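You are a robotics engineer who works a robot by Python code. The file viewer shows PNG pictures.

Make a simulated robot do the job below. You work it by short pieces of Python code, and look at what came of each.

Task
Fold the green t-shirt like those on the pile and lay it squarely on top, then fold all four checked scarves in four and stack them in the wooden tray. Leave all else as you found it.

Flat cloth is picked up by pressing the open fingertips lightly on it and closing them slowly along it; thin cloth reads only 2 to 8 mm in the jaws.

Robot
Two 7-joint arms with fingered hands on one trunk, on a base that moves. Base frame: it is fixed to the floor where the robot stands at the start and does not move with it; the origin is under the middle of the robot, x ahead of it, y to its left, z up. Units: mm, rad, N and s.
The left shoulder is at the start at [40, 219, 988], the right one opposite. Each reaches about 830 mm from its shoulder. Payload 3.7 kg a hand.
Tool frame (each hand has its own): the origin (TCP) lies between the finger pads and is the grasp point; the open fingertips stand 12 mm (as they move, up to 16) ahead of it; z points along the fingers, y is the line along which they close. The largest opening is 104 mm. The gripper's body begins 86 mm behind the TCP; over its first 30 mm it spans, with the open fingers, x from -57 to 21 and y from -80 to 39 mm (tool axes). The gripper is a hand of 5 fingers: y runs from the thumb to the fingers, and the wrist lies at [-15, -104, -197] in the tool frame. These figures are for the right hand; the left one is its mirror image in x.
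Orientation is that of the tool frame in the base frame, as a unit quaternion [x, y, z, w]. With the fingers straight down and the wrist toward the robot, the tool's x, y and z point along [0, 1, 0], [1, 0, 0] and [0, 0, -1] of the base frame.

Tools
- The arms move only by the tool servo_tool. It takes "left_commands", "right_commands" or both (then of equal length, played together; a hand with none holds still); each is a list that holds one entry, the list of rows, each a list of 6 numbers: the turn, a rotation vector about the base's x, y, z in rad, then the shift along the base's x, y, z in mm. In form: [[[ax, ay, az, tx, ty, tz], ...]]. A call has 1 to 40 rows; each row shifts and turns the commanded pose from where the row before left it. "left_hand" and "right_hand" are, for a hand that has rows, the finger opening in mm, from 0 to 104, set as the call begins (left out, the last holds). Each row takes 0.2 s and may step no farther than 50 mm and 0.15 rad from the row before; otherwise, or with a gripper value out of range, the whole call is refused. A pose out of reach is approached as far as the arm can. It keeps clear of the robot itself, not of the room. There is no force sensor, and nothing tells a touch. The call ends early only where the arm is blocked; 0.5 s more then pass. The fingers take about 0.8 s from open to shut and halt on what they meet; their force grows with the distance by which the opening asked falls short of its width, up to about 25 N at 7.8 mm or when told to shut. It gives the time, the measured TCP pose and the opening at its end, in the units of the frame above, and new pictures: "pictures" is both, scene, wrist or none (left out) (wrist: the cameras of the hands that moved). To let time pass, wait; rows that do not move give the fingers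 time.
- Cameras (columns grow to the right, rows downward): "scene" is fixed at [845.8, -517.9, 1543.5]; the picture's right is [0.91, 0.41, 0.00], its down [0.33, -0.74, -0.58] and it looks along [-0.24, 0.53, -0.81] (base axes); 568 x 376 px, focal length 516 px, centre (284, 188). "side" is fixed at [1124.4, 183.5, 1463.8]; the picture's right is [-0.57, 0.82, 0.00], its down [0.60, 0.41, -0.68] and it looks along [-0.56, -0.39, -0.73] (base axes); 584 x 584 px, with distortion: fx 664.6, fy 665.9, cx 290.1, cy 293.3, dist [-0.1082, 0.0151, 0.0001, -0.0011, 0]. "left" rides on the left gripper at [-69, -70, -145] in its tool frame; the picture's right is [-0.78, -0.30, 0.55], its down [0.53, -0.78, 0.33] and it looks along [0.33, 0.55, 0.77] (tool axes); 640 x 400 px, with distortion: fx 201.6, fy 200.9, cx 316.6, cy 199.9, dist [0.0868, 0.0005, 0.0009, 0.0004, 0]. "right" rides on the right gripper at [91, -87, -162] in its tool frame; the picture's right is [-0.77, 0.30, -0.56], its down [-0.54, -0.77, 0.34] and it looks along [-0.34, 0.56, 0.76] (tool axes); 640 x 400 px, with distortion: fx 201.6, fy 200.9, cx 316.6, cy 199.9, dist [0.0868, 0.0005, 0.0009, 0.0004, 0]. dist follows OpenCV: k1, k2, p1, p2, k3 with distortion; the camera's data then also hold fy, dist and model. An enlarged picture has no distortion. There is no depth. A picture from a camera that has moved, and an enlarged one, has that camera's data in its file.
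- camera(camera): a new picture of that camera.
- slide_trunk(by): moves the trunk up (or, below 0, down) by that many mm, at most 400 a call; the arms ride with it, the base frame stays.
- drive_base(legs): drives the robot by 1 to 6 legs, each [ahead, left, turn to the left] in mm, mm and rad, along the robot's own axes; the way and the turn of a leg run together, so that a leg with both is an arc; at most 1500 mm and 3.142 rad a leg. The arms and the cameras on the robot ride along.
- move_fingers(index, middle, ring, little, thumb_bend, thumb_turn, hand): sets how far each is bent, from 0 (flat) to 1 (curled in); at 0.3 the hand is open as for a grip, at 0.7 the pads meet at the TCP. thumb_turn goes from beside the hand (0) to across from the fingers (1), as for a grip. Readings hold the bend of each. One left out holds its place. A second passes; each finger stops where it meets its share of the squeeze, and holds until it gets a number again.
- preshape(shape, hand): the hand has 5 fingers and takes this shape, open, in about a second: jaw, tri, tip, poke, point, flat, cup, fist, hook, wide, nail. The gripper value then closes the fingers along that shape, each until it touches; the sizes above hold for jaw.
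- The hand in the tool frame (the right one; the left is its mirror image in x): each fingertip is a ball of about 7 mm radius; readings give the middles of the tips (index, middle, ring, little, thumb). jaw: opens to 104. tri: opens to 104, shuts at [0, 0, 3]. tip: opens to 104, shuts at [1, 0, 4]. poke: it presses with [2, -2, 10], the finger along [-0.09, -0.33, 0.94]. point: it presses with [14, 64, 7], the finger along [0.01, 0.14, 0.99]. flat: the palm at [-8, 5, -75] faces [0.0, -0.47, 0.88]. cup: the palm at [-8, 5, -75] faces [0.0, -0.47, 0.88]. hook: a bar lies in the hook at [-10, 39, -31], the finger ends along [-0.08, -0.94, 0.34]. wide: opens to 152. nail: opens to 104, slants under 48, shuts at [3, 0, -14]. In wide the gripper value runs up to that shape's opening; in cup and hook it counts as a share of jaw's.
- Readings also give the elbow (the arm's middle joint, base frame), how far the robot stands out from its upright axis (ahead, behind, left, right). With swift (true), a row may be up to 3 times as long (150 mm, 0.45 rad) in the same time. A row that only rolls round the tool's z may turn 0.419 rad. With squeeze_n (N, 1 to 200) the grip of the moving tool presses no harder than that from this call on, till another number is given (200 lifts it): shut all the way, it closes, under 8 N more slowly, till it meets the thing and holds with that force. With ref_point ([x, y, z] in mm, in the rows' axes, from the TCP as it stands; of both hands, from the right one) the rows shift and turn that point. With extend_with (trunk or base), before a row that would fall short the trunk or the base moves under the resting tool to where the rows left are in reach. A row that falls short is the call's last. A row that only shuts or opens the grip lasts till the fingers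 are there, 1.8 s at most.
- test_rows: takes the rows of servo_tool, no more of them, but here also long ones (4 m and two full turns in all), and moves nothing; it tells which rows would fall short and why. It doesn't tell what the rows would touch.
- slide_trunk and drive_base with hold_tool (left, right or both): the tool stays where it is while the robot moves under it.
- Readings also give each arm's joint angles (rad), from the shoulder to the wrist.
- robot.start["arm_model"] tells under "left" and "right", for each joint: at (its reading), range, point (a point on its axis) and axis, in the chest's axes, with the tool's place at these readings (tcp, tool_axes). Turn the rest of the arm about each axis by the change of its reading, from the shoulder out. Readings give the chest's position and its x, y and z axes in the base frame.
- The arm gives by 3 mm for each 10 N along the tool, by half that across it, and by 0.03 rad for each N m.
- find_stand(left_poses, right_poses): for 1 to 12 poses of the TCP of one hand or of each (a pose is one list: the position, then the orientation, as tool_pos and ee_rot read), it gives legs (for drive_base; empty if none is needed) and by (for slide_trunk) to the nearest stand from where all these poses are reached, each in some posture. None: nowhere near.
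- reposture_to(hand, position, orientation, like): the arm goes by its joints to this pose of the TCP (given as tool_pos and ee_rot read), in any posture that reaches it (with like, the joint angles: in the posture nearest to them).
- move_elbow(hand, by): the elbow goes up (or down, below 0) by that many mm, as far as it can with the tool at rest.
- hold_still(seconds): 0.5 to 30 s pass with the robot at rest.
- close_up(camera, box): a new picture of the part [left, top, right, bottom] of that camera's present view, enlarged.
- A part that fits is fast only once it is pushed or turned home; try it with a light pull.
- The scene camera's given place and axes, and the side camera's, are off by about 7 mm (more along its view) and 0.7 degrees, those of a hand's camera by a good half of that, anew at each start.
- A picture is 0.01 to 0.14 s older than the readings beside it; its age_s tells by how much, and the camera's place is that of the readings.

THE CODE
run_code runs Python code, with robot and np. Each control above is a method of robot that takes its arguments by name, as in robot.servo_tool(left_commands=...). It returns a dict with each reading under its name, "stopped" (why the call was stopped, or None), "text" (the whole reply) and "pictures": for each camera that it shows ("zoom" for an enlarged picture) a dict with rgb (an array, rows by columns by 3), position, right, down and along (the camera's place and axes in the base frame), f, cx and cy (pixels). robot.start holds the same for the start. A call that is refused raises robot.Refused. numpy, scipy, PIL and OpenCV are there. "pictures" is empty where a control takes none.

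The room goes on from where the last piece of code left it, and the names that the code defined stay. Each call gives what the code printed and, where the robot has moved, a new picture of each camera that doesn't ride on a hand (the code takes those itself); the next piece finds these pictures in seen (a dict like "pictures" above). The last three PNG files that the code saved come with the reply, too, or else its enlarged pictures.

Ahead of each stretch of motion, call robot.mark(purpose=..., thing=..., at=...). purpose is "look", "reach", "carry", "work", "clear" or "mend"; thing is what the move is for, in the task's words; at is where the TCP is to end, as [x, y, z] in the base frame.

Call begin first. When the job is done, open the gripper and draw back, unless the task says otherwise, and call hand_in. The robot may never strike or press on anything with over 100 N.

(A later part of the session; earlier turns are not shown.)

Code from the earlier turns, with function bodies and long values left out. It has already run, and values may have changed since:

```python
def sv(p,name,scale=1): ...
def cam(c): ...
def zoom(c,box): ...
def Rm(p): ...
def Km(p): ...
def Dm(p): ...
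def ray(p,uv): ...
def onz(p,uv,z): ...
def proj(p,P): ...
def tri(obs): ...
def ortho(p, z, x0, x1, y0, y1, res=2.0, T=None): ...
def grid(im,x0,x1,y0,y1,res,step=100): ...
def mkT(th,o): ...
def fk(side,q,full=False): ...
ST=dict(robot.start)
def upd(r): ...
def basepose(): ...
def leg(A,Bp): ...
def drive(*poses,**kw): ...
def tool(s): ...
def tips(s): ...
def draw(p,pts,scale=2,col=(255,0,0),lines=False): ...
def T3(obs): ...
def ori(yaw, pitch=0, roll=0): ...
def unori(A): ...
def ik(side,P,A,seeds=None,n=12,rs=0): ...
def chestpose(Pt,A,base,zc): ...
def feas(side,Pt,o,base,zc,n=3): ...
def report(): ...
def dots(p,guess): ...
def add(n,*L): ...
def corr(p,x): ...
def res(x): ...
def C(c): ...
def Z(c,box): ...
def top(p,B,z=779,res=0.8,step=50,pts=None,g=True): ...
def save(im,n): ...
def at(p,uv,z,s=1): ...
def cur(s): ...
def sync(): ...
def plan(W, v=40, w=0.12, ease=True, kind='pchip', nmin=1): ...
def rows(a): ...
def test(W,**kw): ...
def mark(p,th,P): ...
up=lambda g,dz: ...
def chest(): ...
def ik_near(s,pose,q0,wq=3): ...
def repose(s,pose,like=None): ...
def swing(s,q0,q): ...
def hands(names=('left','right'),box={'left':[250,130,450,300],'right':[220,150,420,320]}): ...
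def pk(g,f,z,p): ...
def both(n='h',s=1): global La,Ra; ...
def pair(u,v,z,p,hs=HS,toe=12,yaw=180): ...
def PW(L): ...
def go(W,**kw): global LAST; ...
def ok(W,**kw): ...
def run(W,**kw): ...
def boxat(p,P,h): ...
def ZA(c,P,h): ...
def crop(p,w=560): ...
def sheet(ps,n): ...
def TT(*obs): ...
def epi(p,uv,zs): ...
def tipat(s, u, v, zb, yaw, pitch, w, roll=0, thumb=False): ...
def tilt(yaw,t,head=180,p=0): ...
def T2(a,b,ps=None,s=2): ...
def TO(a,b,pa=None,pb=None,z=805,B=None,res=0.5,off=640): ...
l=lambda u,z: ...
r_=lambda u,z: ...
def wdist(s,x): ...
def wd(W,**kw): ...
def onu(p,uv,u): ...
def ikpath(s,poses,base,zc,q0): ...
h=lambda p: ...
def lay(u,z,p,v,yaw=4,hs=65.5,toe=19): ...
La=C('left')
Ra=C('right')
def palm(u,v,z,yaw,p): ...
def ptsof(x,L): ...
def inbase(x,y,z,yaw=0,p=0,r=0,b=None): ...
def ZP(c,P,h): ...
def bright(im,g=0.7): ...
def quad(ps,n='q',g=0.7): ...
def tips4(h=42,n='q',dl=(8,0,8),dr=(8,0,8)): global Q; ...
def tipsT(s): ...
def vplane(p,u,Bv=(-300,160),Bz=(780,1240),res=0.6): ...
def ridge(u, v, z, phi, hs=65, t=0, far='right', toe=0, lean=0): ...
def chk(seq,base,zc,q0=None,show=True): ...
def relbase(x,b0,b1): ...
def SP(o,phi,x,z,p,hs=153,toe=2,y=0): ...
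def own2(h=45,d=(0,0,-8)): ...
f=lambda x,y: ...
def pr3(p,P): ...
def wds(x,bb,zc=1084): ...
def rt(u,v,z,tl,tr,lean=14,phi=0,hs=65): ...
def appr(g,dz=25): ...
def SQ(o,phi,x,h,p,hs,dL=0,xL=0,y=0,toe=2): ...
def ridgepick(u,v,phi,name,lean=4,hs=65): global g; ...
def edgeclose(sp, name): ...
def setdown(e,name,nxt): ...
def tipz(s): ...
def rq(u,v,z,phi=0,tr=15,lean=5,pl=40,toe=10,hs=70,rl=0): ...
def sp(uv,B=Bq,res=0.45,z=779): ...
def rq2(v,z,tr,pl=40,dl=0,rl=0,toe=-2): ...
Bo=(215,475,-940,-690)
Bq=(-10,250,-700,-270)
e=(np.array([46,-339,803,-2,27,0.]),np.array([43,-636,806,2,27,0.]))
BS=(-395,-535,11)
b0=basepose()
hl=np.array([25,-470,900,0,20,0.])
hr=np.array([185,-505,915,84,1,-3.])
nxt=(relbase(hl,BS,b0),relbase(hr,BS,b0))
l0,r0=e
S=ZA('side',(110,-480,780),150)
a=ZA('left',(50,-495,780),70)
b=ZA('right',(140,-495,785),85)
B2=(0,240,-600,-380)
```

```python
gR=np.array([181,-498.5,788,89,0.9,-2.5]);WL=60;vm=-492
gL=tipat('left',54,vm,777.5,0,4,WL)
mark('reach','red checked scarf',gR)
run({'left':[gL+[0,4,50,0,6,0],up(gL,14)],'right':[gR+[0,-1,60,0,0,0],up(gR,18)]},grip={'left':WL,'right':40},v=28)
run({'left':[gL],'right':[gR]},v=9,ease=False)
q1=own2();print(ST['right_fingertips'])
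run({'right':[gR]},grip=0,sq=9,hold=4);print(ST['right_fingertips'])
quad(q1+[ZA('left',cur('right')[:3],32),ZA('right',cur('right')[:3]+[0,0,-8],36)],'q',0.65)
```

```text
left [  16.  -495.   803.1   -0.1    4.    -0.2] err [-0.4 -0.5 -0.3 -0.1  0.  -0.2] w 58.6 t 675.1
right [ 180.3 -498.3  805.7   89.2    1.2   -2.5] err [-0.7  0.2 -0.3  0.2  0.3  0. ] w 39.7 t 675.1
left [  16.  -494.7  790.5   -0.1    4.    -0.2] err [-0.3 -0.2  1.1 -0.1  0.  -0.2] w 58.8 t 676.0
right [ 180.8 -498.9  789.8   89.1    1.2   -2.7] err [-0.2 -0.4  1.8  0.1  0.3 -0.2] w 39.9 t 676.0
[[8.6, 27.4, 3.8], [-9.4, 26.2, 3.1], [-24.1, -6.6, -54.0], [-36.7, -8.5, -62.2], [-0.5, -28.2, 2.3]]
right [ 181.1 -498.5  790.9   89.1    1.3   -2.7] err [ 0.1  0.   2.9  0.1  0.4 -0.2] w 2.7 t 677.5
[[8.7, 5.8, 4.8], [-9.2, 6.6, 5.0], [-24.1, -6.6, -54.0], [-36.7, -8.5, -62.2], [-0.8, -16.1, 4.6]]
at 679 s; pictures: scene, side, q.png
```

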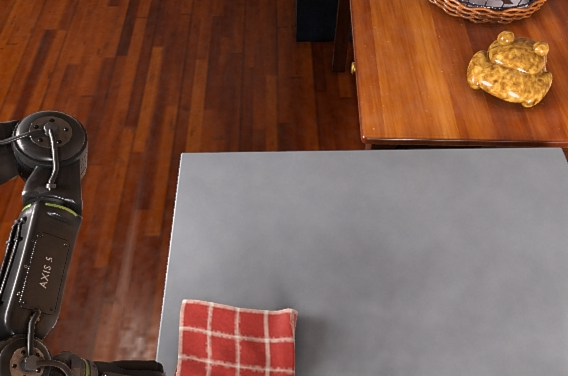

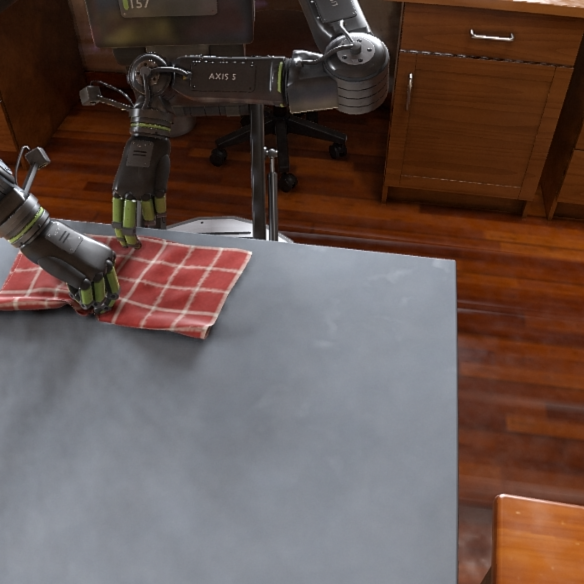

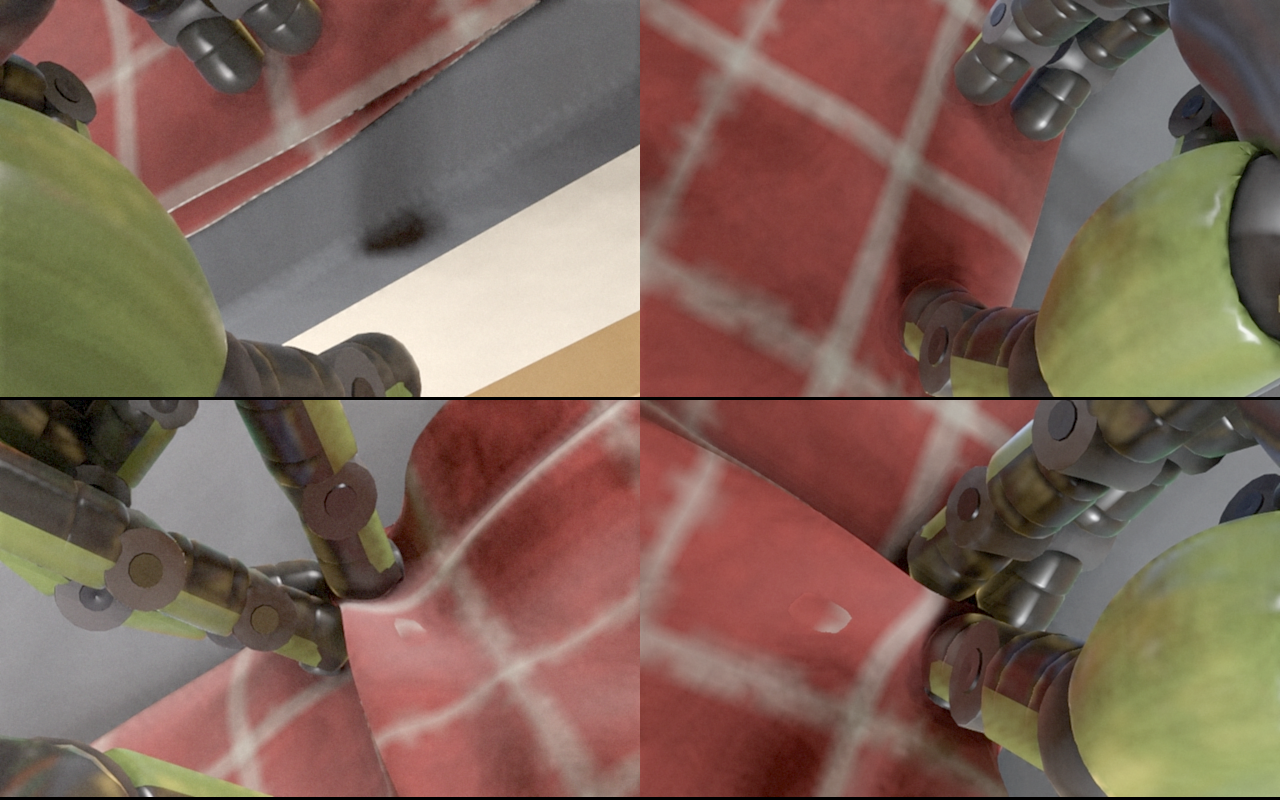

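```python
P=cur('right')[:3]+[0,0,-6]
quad([ZA('left',P,17),ZA('right',P,17),ZA('side',P,36),ZA('side',P+[-60,0,0],70)],'q',0.55)
```

```text
at 679 s; pictures: q.png
```

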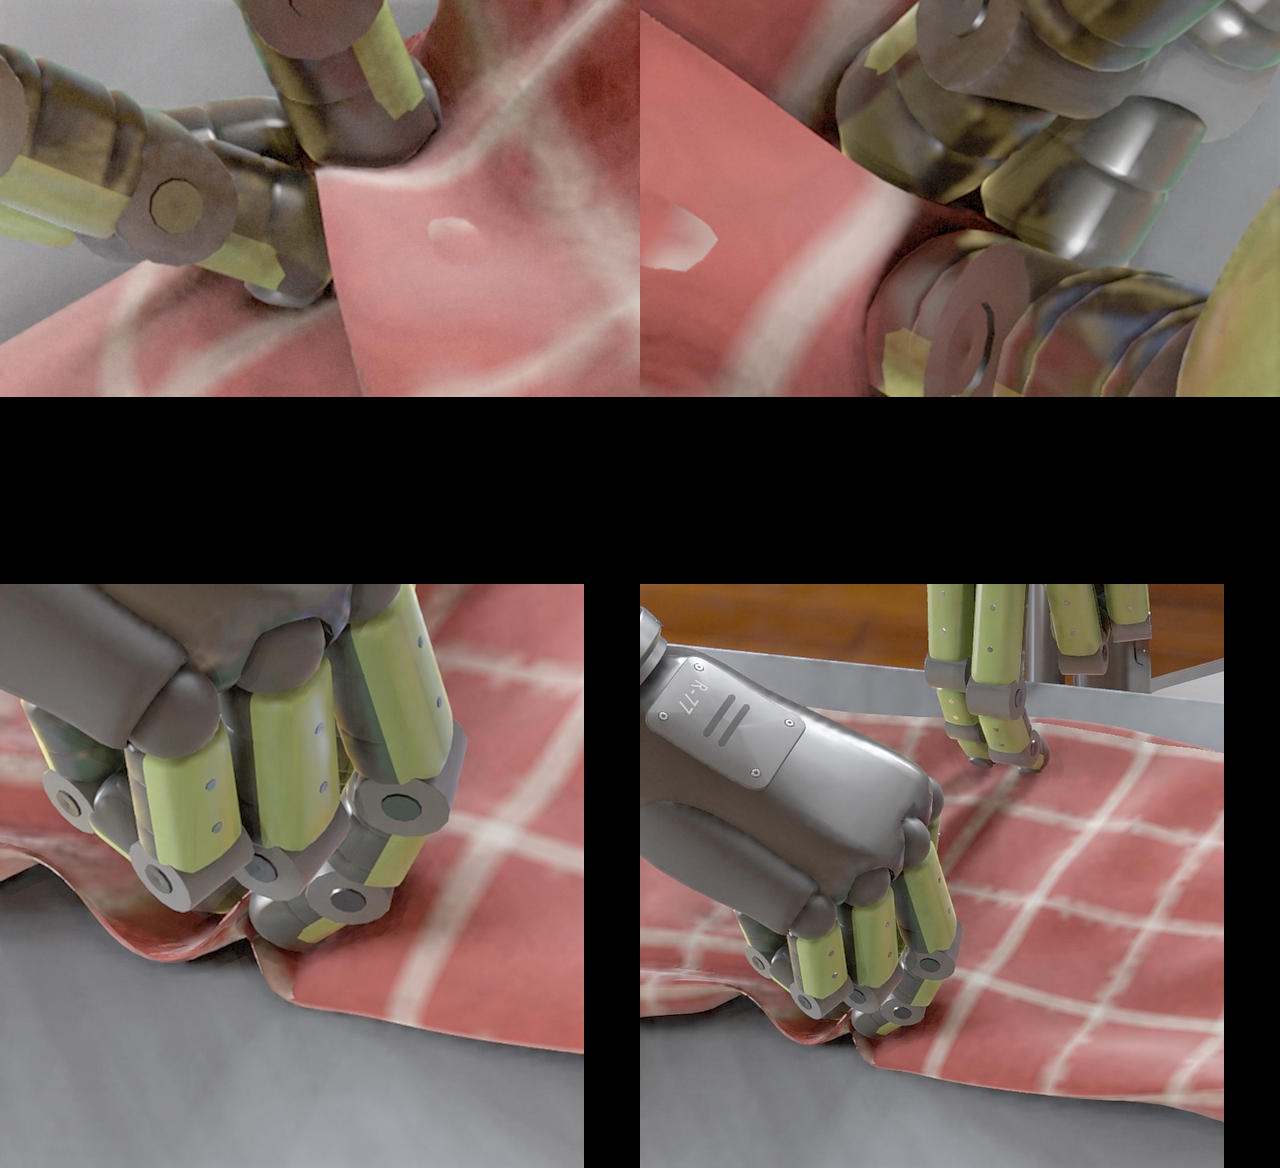

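```python
gR2=gR+[0,0,3.2,0,0,0]
run({'right':[gR2]},grip=0,sq=10,hold=2,v=5,ease=False);print(ST['right_fingertips'])
q1=[ZA('left',cur('right')[:3],24),ZA('right',cur('right')[:3]+[0,0,-4],26)]
quad(q1,'q',0.6)
```

```text
right [ 181.2 -498.3  792.3   89.1    1.3   -2.6] err [ 0.2  0.2  1.1  0.1  0.4 -0.1] w 0.0 t 679.7
[[9.2, -1.5, 3.4], [-9.3, 0.4, 5.9], [-25.2, -4.0, -64.9], [-37.1, -5.8, -69.3], [-1.5, -10.5, 4.4]]
at 680 s; pictures: scene, side, q.png
```

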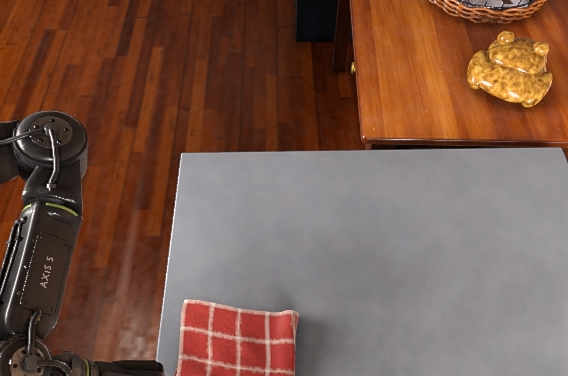

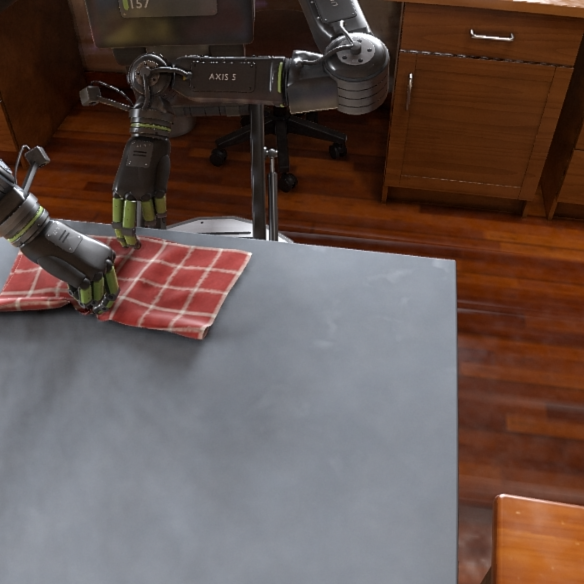

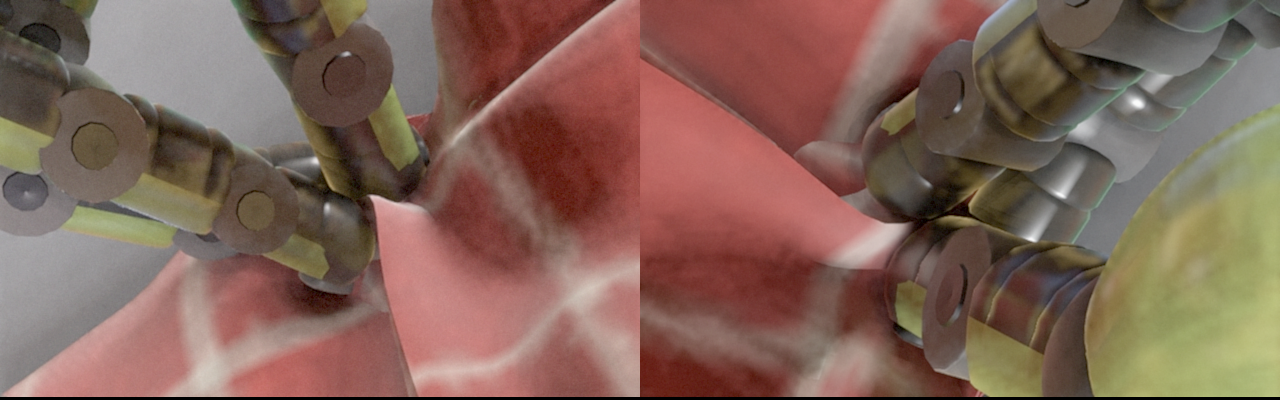

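```python
LP=[tipat('left',u,vm,776.8,0,p,WL) for u,p in [(40,23),(21,45),(2,58)]]
RP=[gR2+[d,0,dz,0,0,0] for d,dz in [(-13,2),(-30,3),(-48,3)]]
mark('work','red checked scarf',LP[-1])
run({'left':LP,'right':RP},v=10,ease=False,sq=10)
a=ZA('left',(0,vm,775),42);b=ZA('right',(10,vm,780),55);c=ZA('right',cur('right')[:3],35);d=ZA('side',(40,vm,780),150)
quad([a,b,c,d],'q',0.6)
```

```text
left [ -22.2 -495.2  759.     0.1   58.3   -0.5] err [-0.9 -0.7  1.4  0.1  0.3 -0.5] w 60.5 t 682.6
right [ 132.7 -497.7  794.1   89.1    1.2   -2.5] err [-0.3  0.8 -0.1  0.1  0.3  0. ] w 0.0 t 682.6
at 683 s; pictures: scene, side, q.png
```

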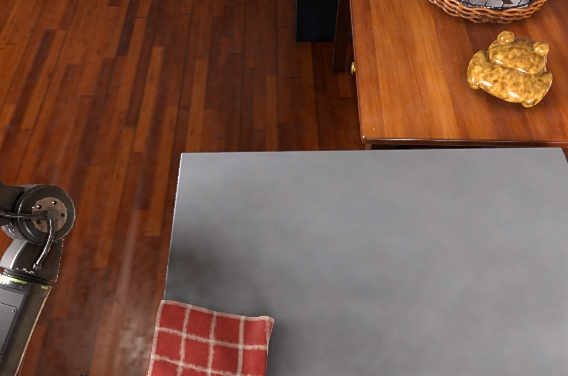

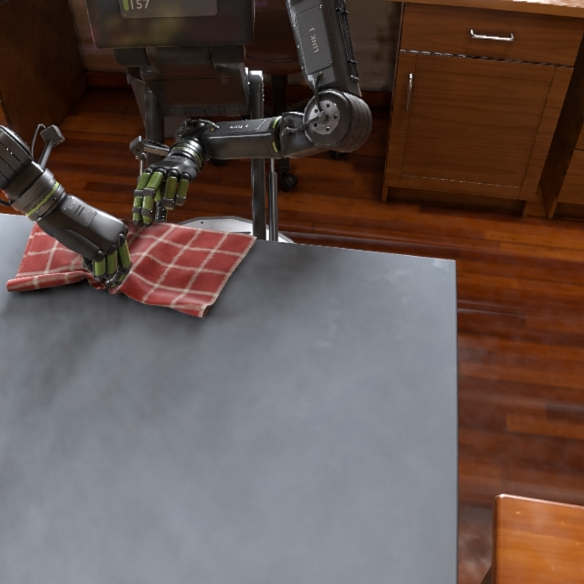

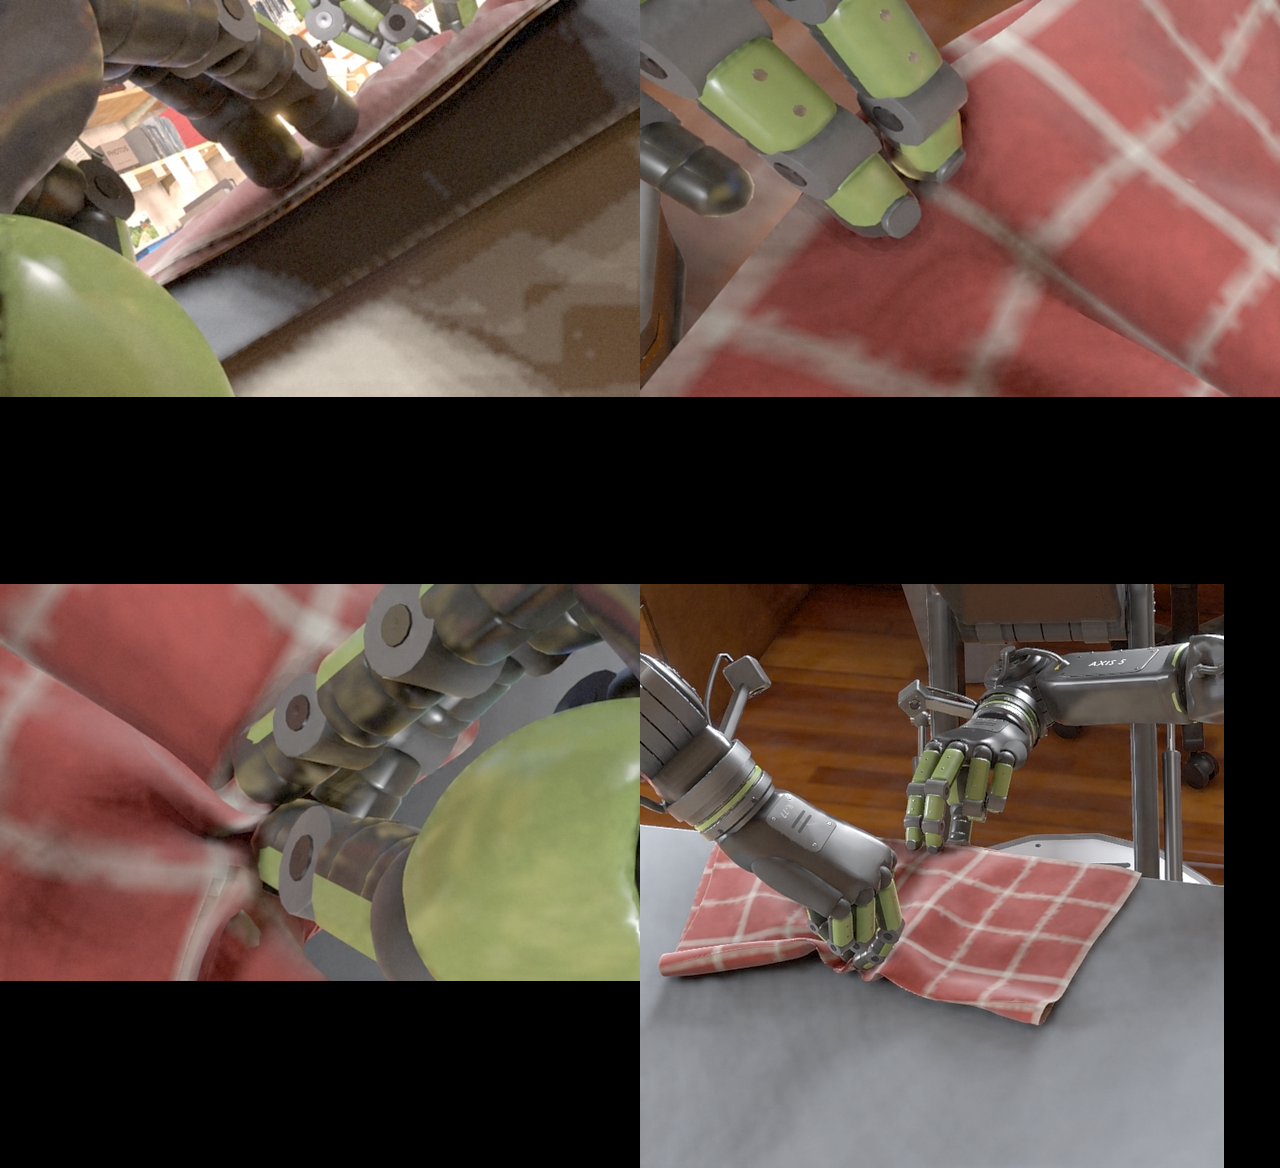

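```python
run({'left':[tipat('left',1.5,vm,779,0,66,24)]},grip=24,sq=7,v=12,ease=False,hold=1)
run({'left':[np.array([-10.5,vm-2.5,793,0,62,0.])]},grip=0,sq=7,hold=3,v=16,ease=False)
HSq=70
m1=rq(74,-496,828,-1.5,4,3,56,-1.5,HSq);m1[0][2]-=5
mark('work','red checked scarf',m1[0])
run(PW([m1]),grip=0,sq=10,v=14)
b=ZA('left',cur('left')[:3],36);c=ZA('right',cur('right')[:3]+[0,0,-8],40);e_=ZA('left',cur('right')[:3]+[0,0,-8],40);d=ZA('side',(70,vm,800),150)
quad([b,c,e_,d],'q',0.6)
```

```text
left [ -10.6 -495.   772.7   -0.2   65.8   -0. ] err [-0.5 -0.5 -0.6 -0.2 -0.2 -0. ] w 27.3 t 683.8
left [ -10.2 -494.4  792.8   -0.4   61.9    0.3] err [ 0.3  0.1 -0.2 -0.4 -0.1  0.3] w 0.0 t 685.3
left [   2.  -494.8  835.4   -0.3   56.     0.4] err [ 0.  -0.6 -0.6 -0.3 -0.   0.4] w 0.0 t 687.1
right [ 144.3 -497.8  827.7   88.7    3.9   -2.9] err [ 0.3  0.  -0.3  0.2 -0.1  0.1] w 0.0 t 687.1
at 687 s; pictures: scene, side, q.png
```

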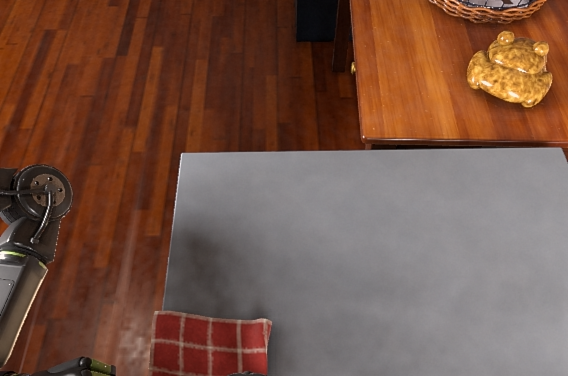

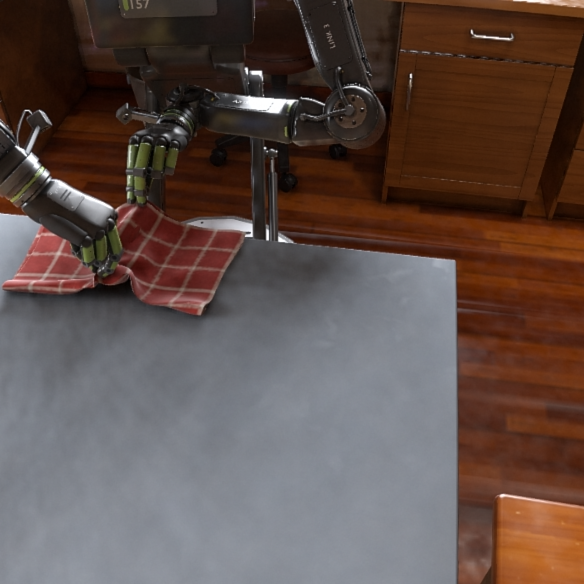

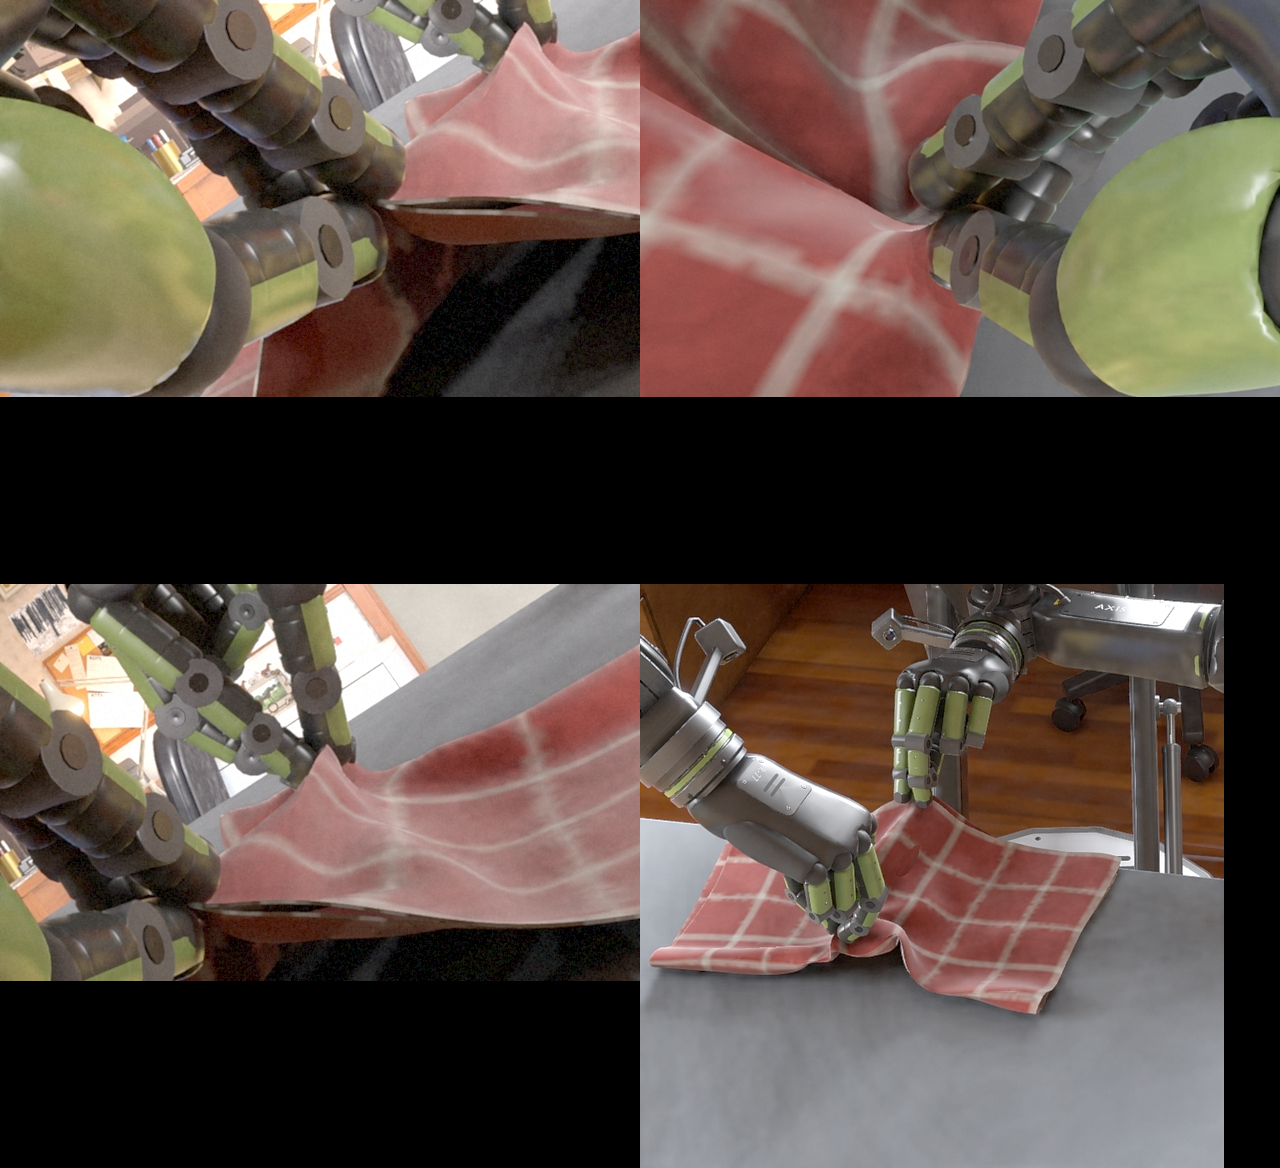

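```python
BT=(-262,-850,27);b0=basepose()
fin=[relbase(x,BT,b0) for x in rq(346,-655,1008,tr=18,toe=0,hs=HSq)];print(fin)
m2=rq(140,-502,925,-7,11,4,46,-1,HSq)
mark('work','red checked scarf',fin[0])
run(PW([m2,fin]),grip=0,sq=10,v=24)
robot.hold_still(seconds=0.5)
both()
S=ZA('side',(238,-516,920),130)
save(S['rgb'],'s')
```

```text
[array([ 168. , -494.3, 1021. ,  -15.4,   40. ,    0. ]), array([ 304.9, -532.1, 1008. ,   74.6,   18. ,   -5. ])]
left [ 168.3 -495.  1020.5  -15.4   39.8    0.2] err [ 0.3 -0.6 -0.5  0.1 -0.2  0.2] w 0.0 t 690.2
right [ 305.4 -531.6 1007.7   74.5   18.1   -4.9] err [ 0.5  0.4 -0.3 -0.1  0.1  0.1] w 0.0 t 690.2
at 692 s; pictures: scene, side, h.png, s.png
```

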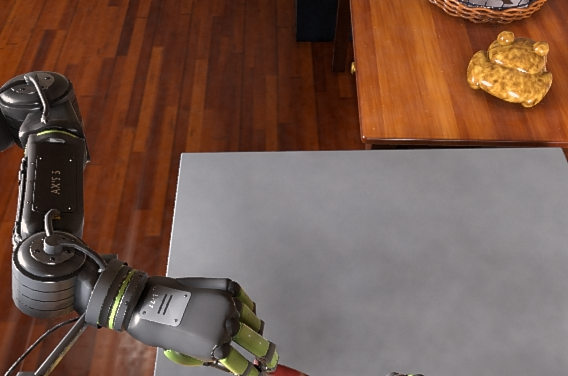

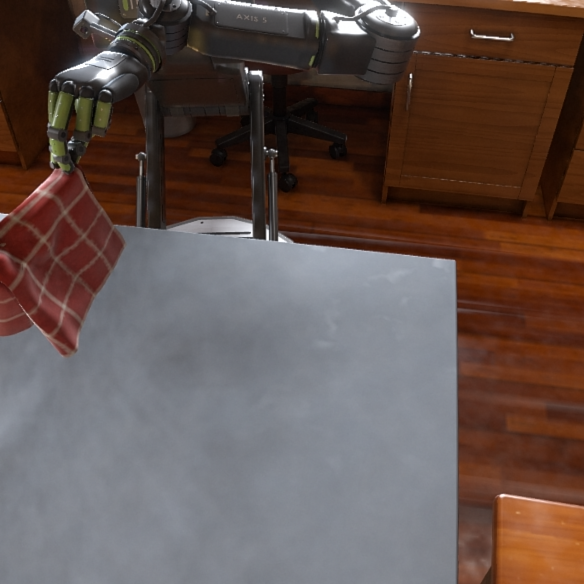

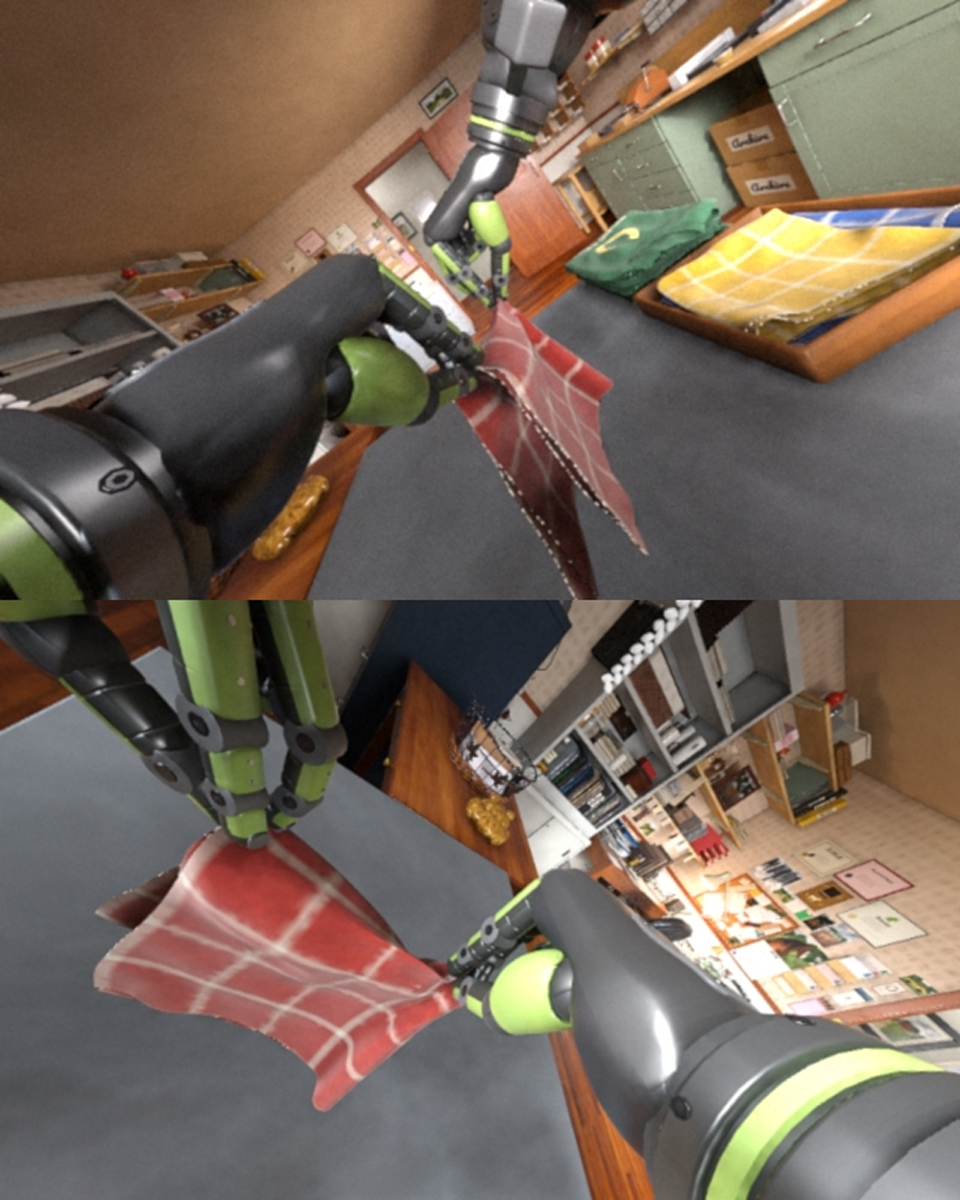

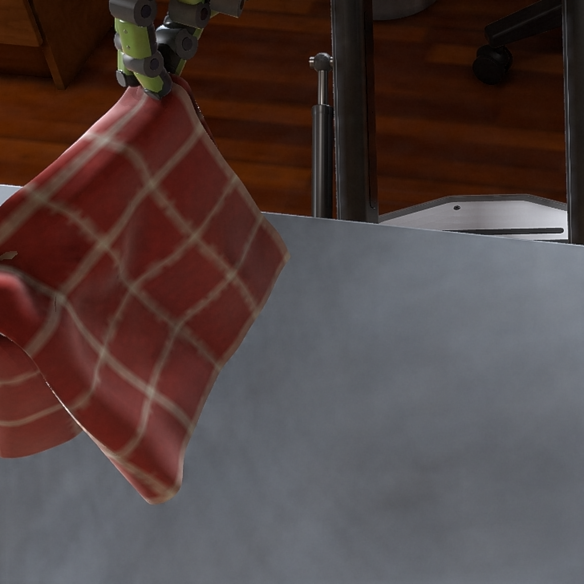

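```python
mark('carry','red checked scarf',rq(346,-655,1008,tr=18)[1])
drive(BT);sync();report()
both()
a=ZA('left',(320,-655,880),105);b=ZA('right',(330,-655,880),110);c=ZA('right',cur('right')[:3]+[0,0,-8],36);d=ZA('left',cur('right')[:3]+[0,0,-20],45)
quad([a,b,c,d],'q',0.7)
```

```text
base [-260.5 -849.8   26.9] t 694.8
left [ 274.1 -656.5 1020.1] [ 0.1 39.7  0.3] w 0.0 q [1.41, 0.39, -1.34, 1.9, 0.29, -1.1, 1.2] elbow [-104. -410. 1048.]
right [ 415.7 -656.  1006.7] [89.9 18.1 -4.9] w 0.0 q [1.64, 0.46, -1.39, 0.77, 2.13, -1.04, -0.94] elbow [  190. -1005.  1113.]
base [-260.5 -849.8   26.9] chest z 1089.4 t 694.8
at 697 s; pictures: scene, side, h.png, q.png
```

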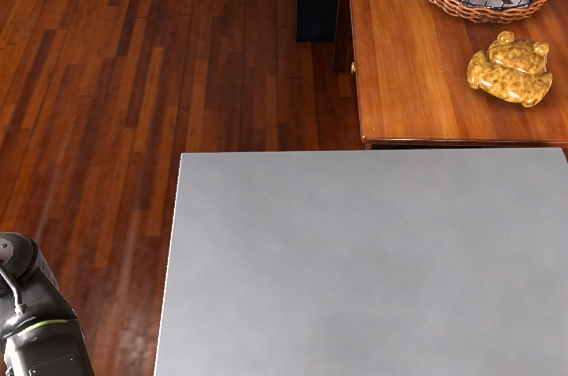

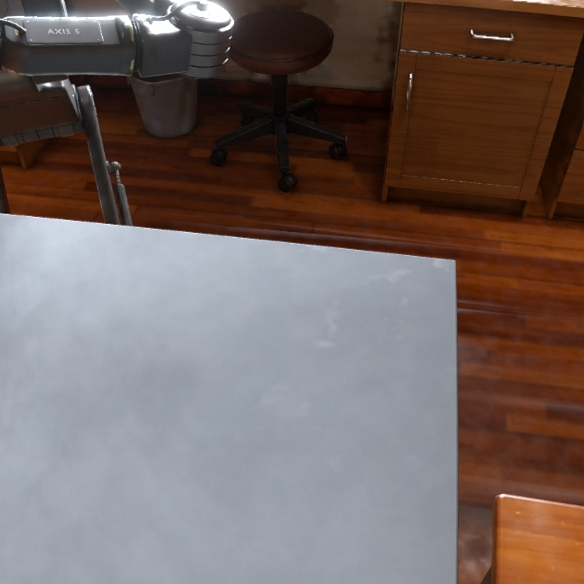

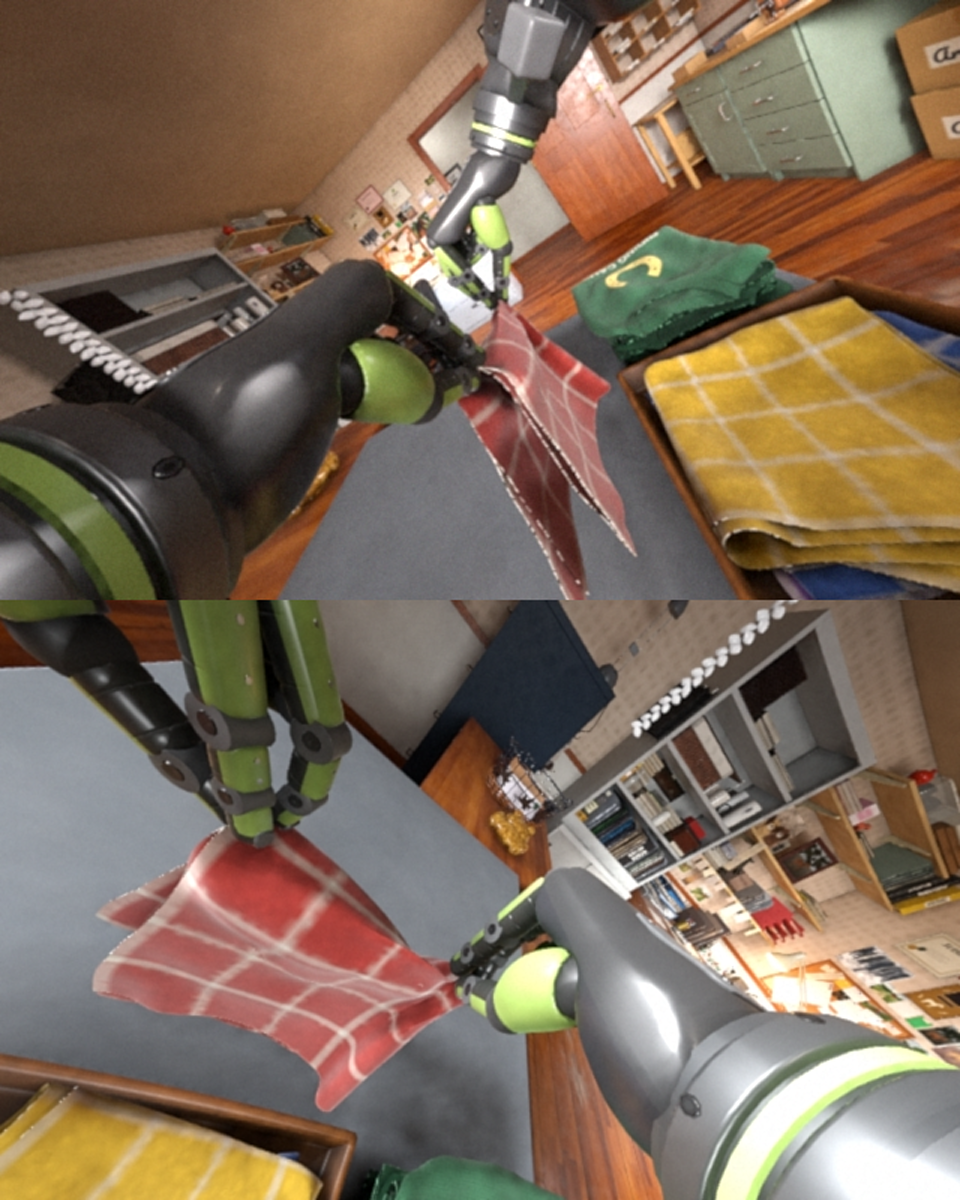

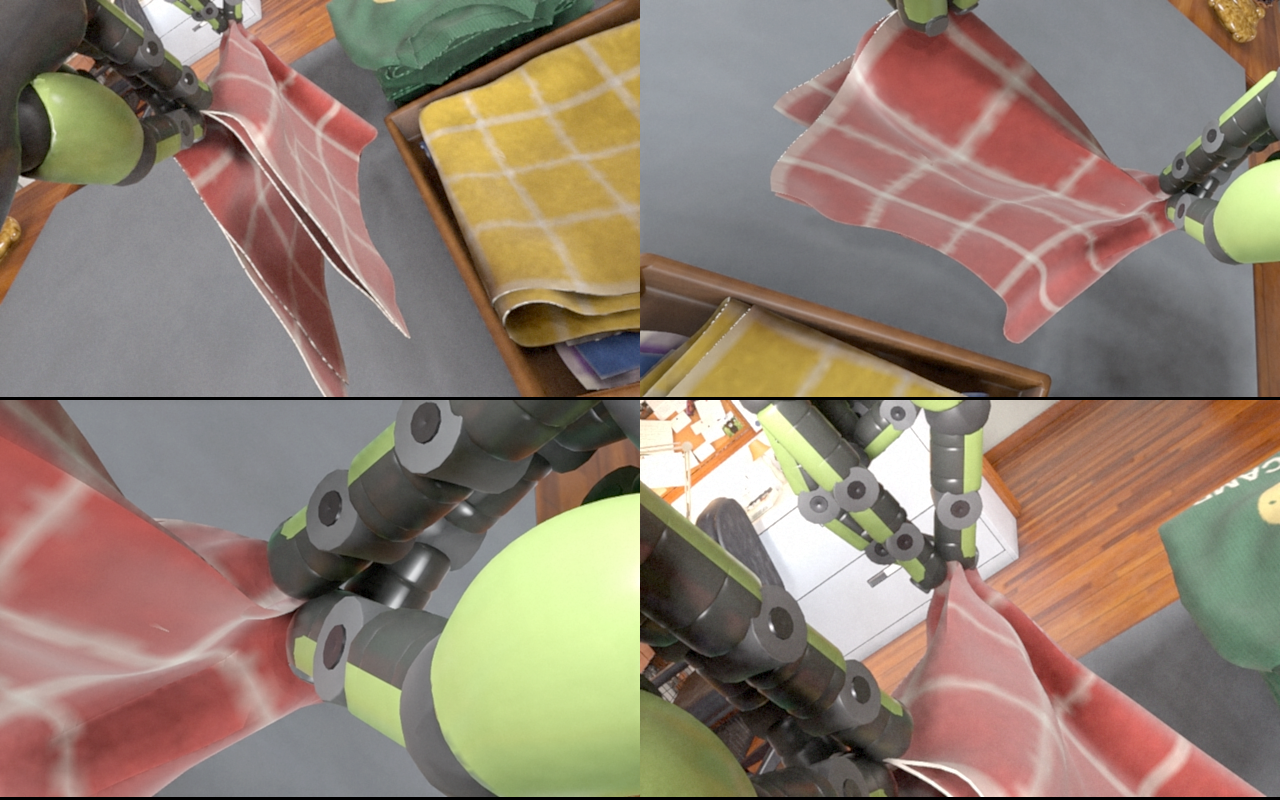

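```python
print('R near',TT((a,(409,337)),(b,(133,190))))
print('R far',TT((a,(376,133)),(b,(374,342))))
print('L near',TT((La,f(572,612)),(b,(134,107))))
print('L near inner',TT((a,(347,384)),(b,(150,118))))
```

```text
R near (array([ 256.9, -676.6,  855. ]), [0.2, 0.2])
R far (array([ 416.8, -700.8,  843.8]), [0.8, 0.8])
L near (array([ 228.5, -636.5,  870.6]), [6.7, 6.7])
L near inner (array([ 237.8, -644.1,  867.1]), [0.1, 0.1])
at 697 s; pictures: none, as the robot has not moved
```

```python
U=357
seq=[rq2(-658,982,18,dl=-3,toe=0),rq2(-664,953,18,dl=-6,toe=1),rq2(-722,948,18,dl=-6,toe=2),rq2(-792,914,18,dl=-4,toe=4),rq2(-848,874,18,37,dl=-2,toe=5),rq2(-870,860,18,35,toe=5),rq2(-882,850,18,35,toe=5)]
print(ok(PW(seq),v=22))
mark('carry','red checked scarf',seq[-1][1])
run(PW(seq[:5]),v=22)
both()
a=ZA('left',(320,-780,825),95);b=ZA('right',(345,-780,825),105)
quad([a,b],'q',0.7)
```

```text
True
left [ 284.6 -848.2  884.9   -4.7   37.1   -0.2] err [-0.4 -0.2 -0.1  0.3  0.1 -0.2] w 0.0 t 700.6
right [ 425.3 -847.8  874.5   89.9   18.2   -4.8] err [-1.7  0.2  0.5 -0.1  0.2  0.2] w 0.0 t 700.6
at 701 s; pictures: scene, side, h.png, q.png
```

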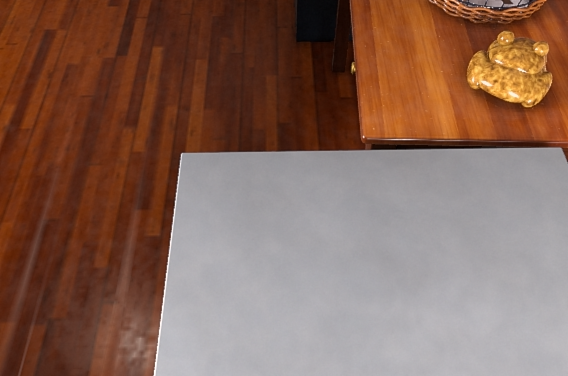

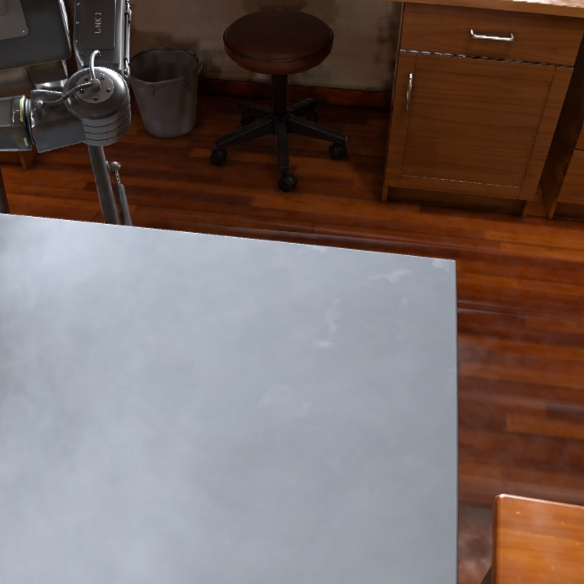

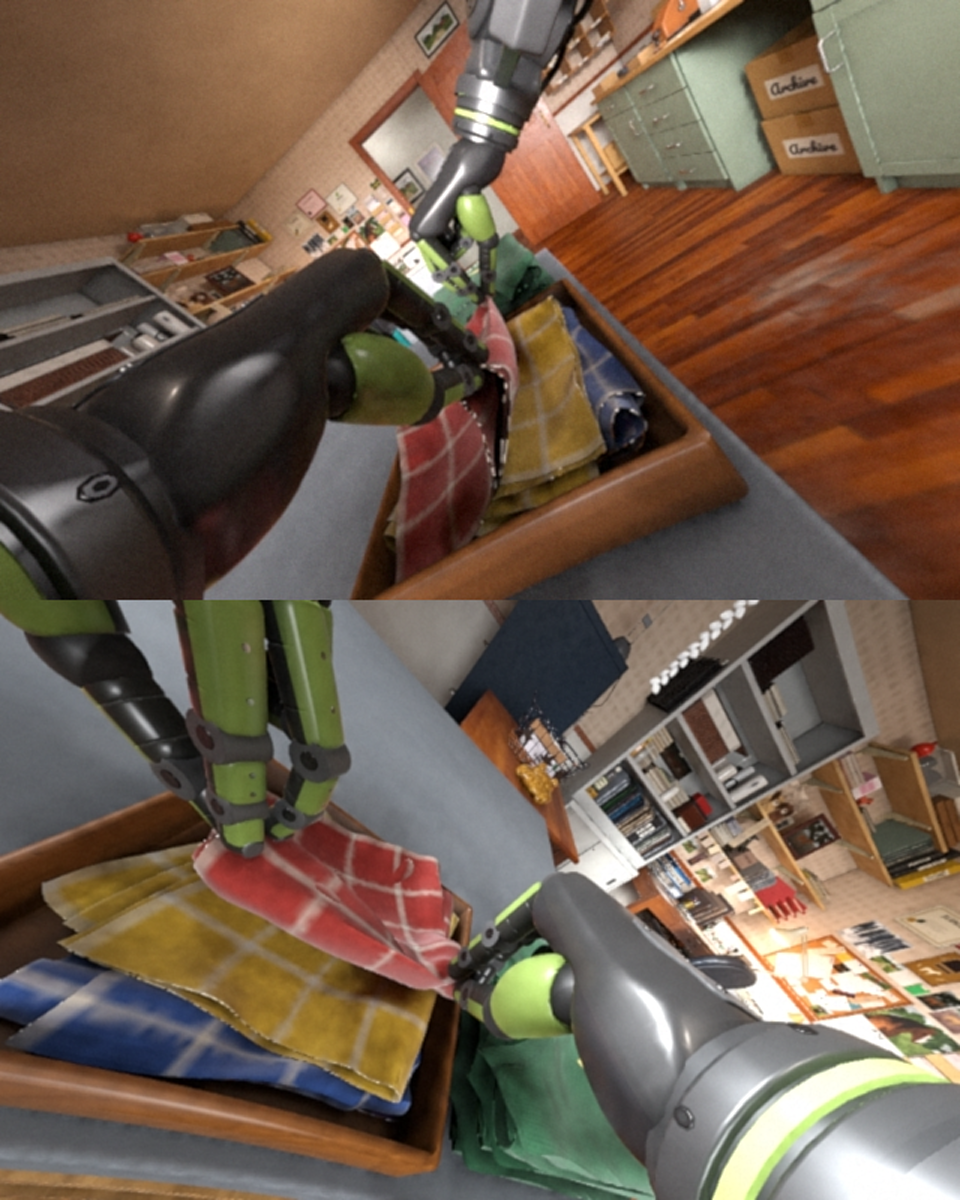

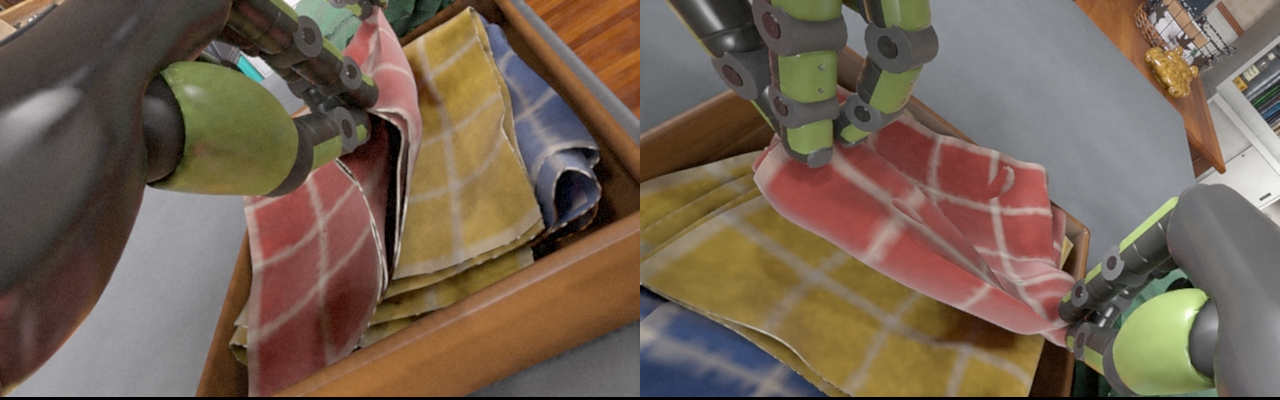

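```python
save(np.hstack([top(La,Bo,z=812,res=0.5),top(Ra,Bo,z=818,res=0.5)]),'t')
```

```text
at 701 s; pictures: t.png
```

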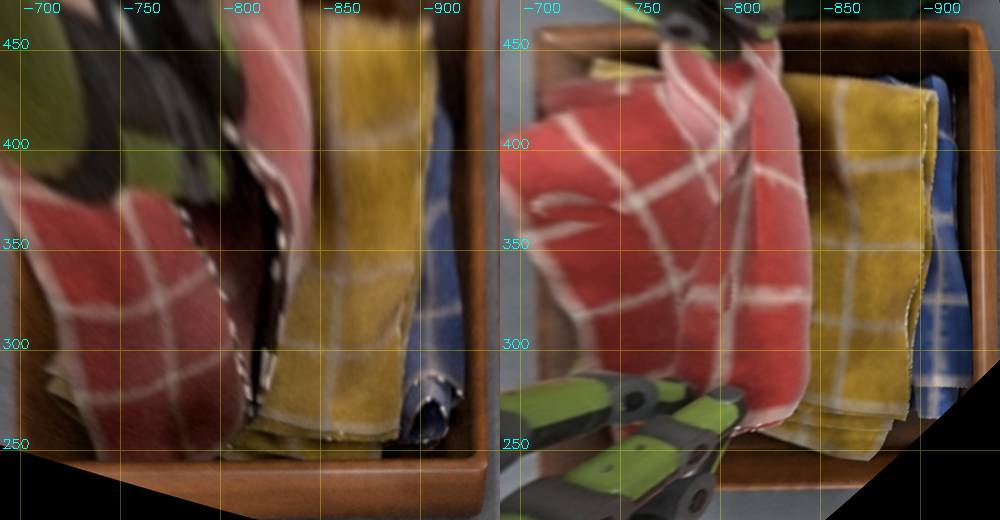

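```python
fin=rq2(-884,846,18,35,toe=5);fin[1][1]-=4
run(PW([seq[5],fin]),v=16)
both()
a=ZA('left',(320,-810,820),95);b=ZA('right',(345,-800,820),105)
quad([a,b],'q',0.7)
save(np.hstack([top(La,Bo,z=812,res=0.5),top(Ra,Bo,z=818,res=0.5)]),'t')
```

```text
left [ 283.6 -884.5  859.5   -4.8   35.    -0.4] err [-1.4 -0.5  0.5  0.2 -0.  -0.4] w 0.0 t 702.0
right [ 425.2 -888.2  847.4   89.9   18.2   -4.9] err [-1.8 -0.2  1.4 -0.1  0.2  0.1] w 0.0 t 702.0
at 702 s; pictures: scene, side, h.png, q.png, t.png
```

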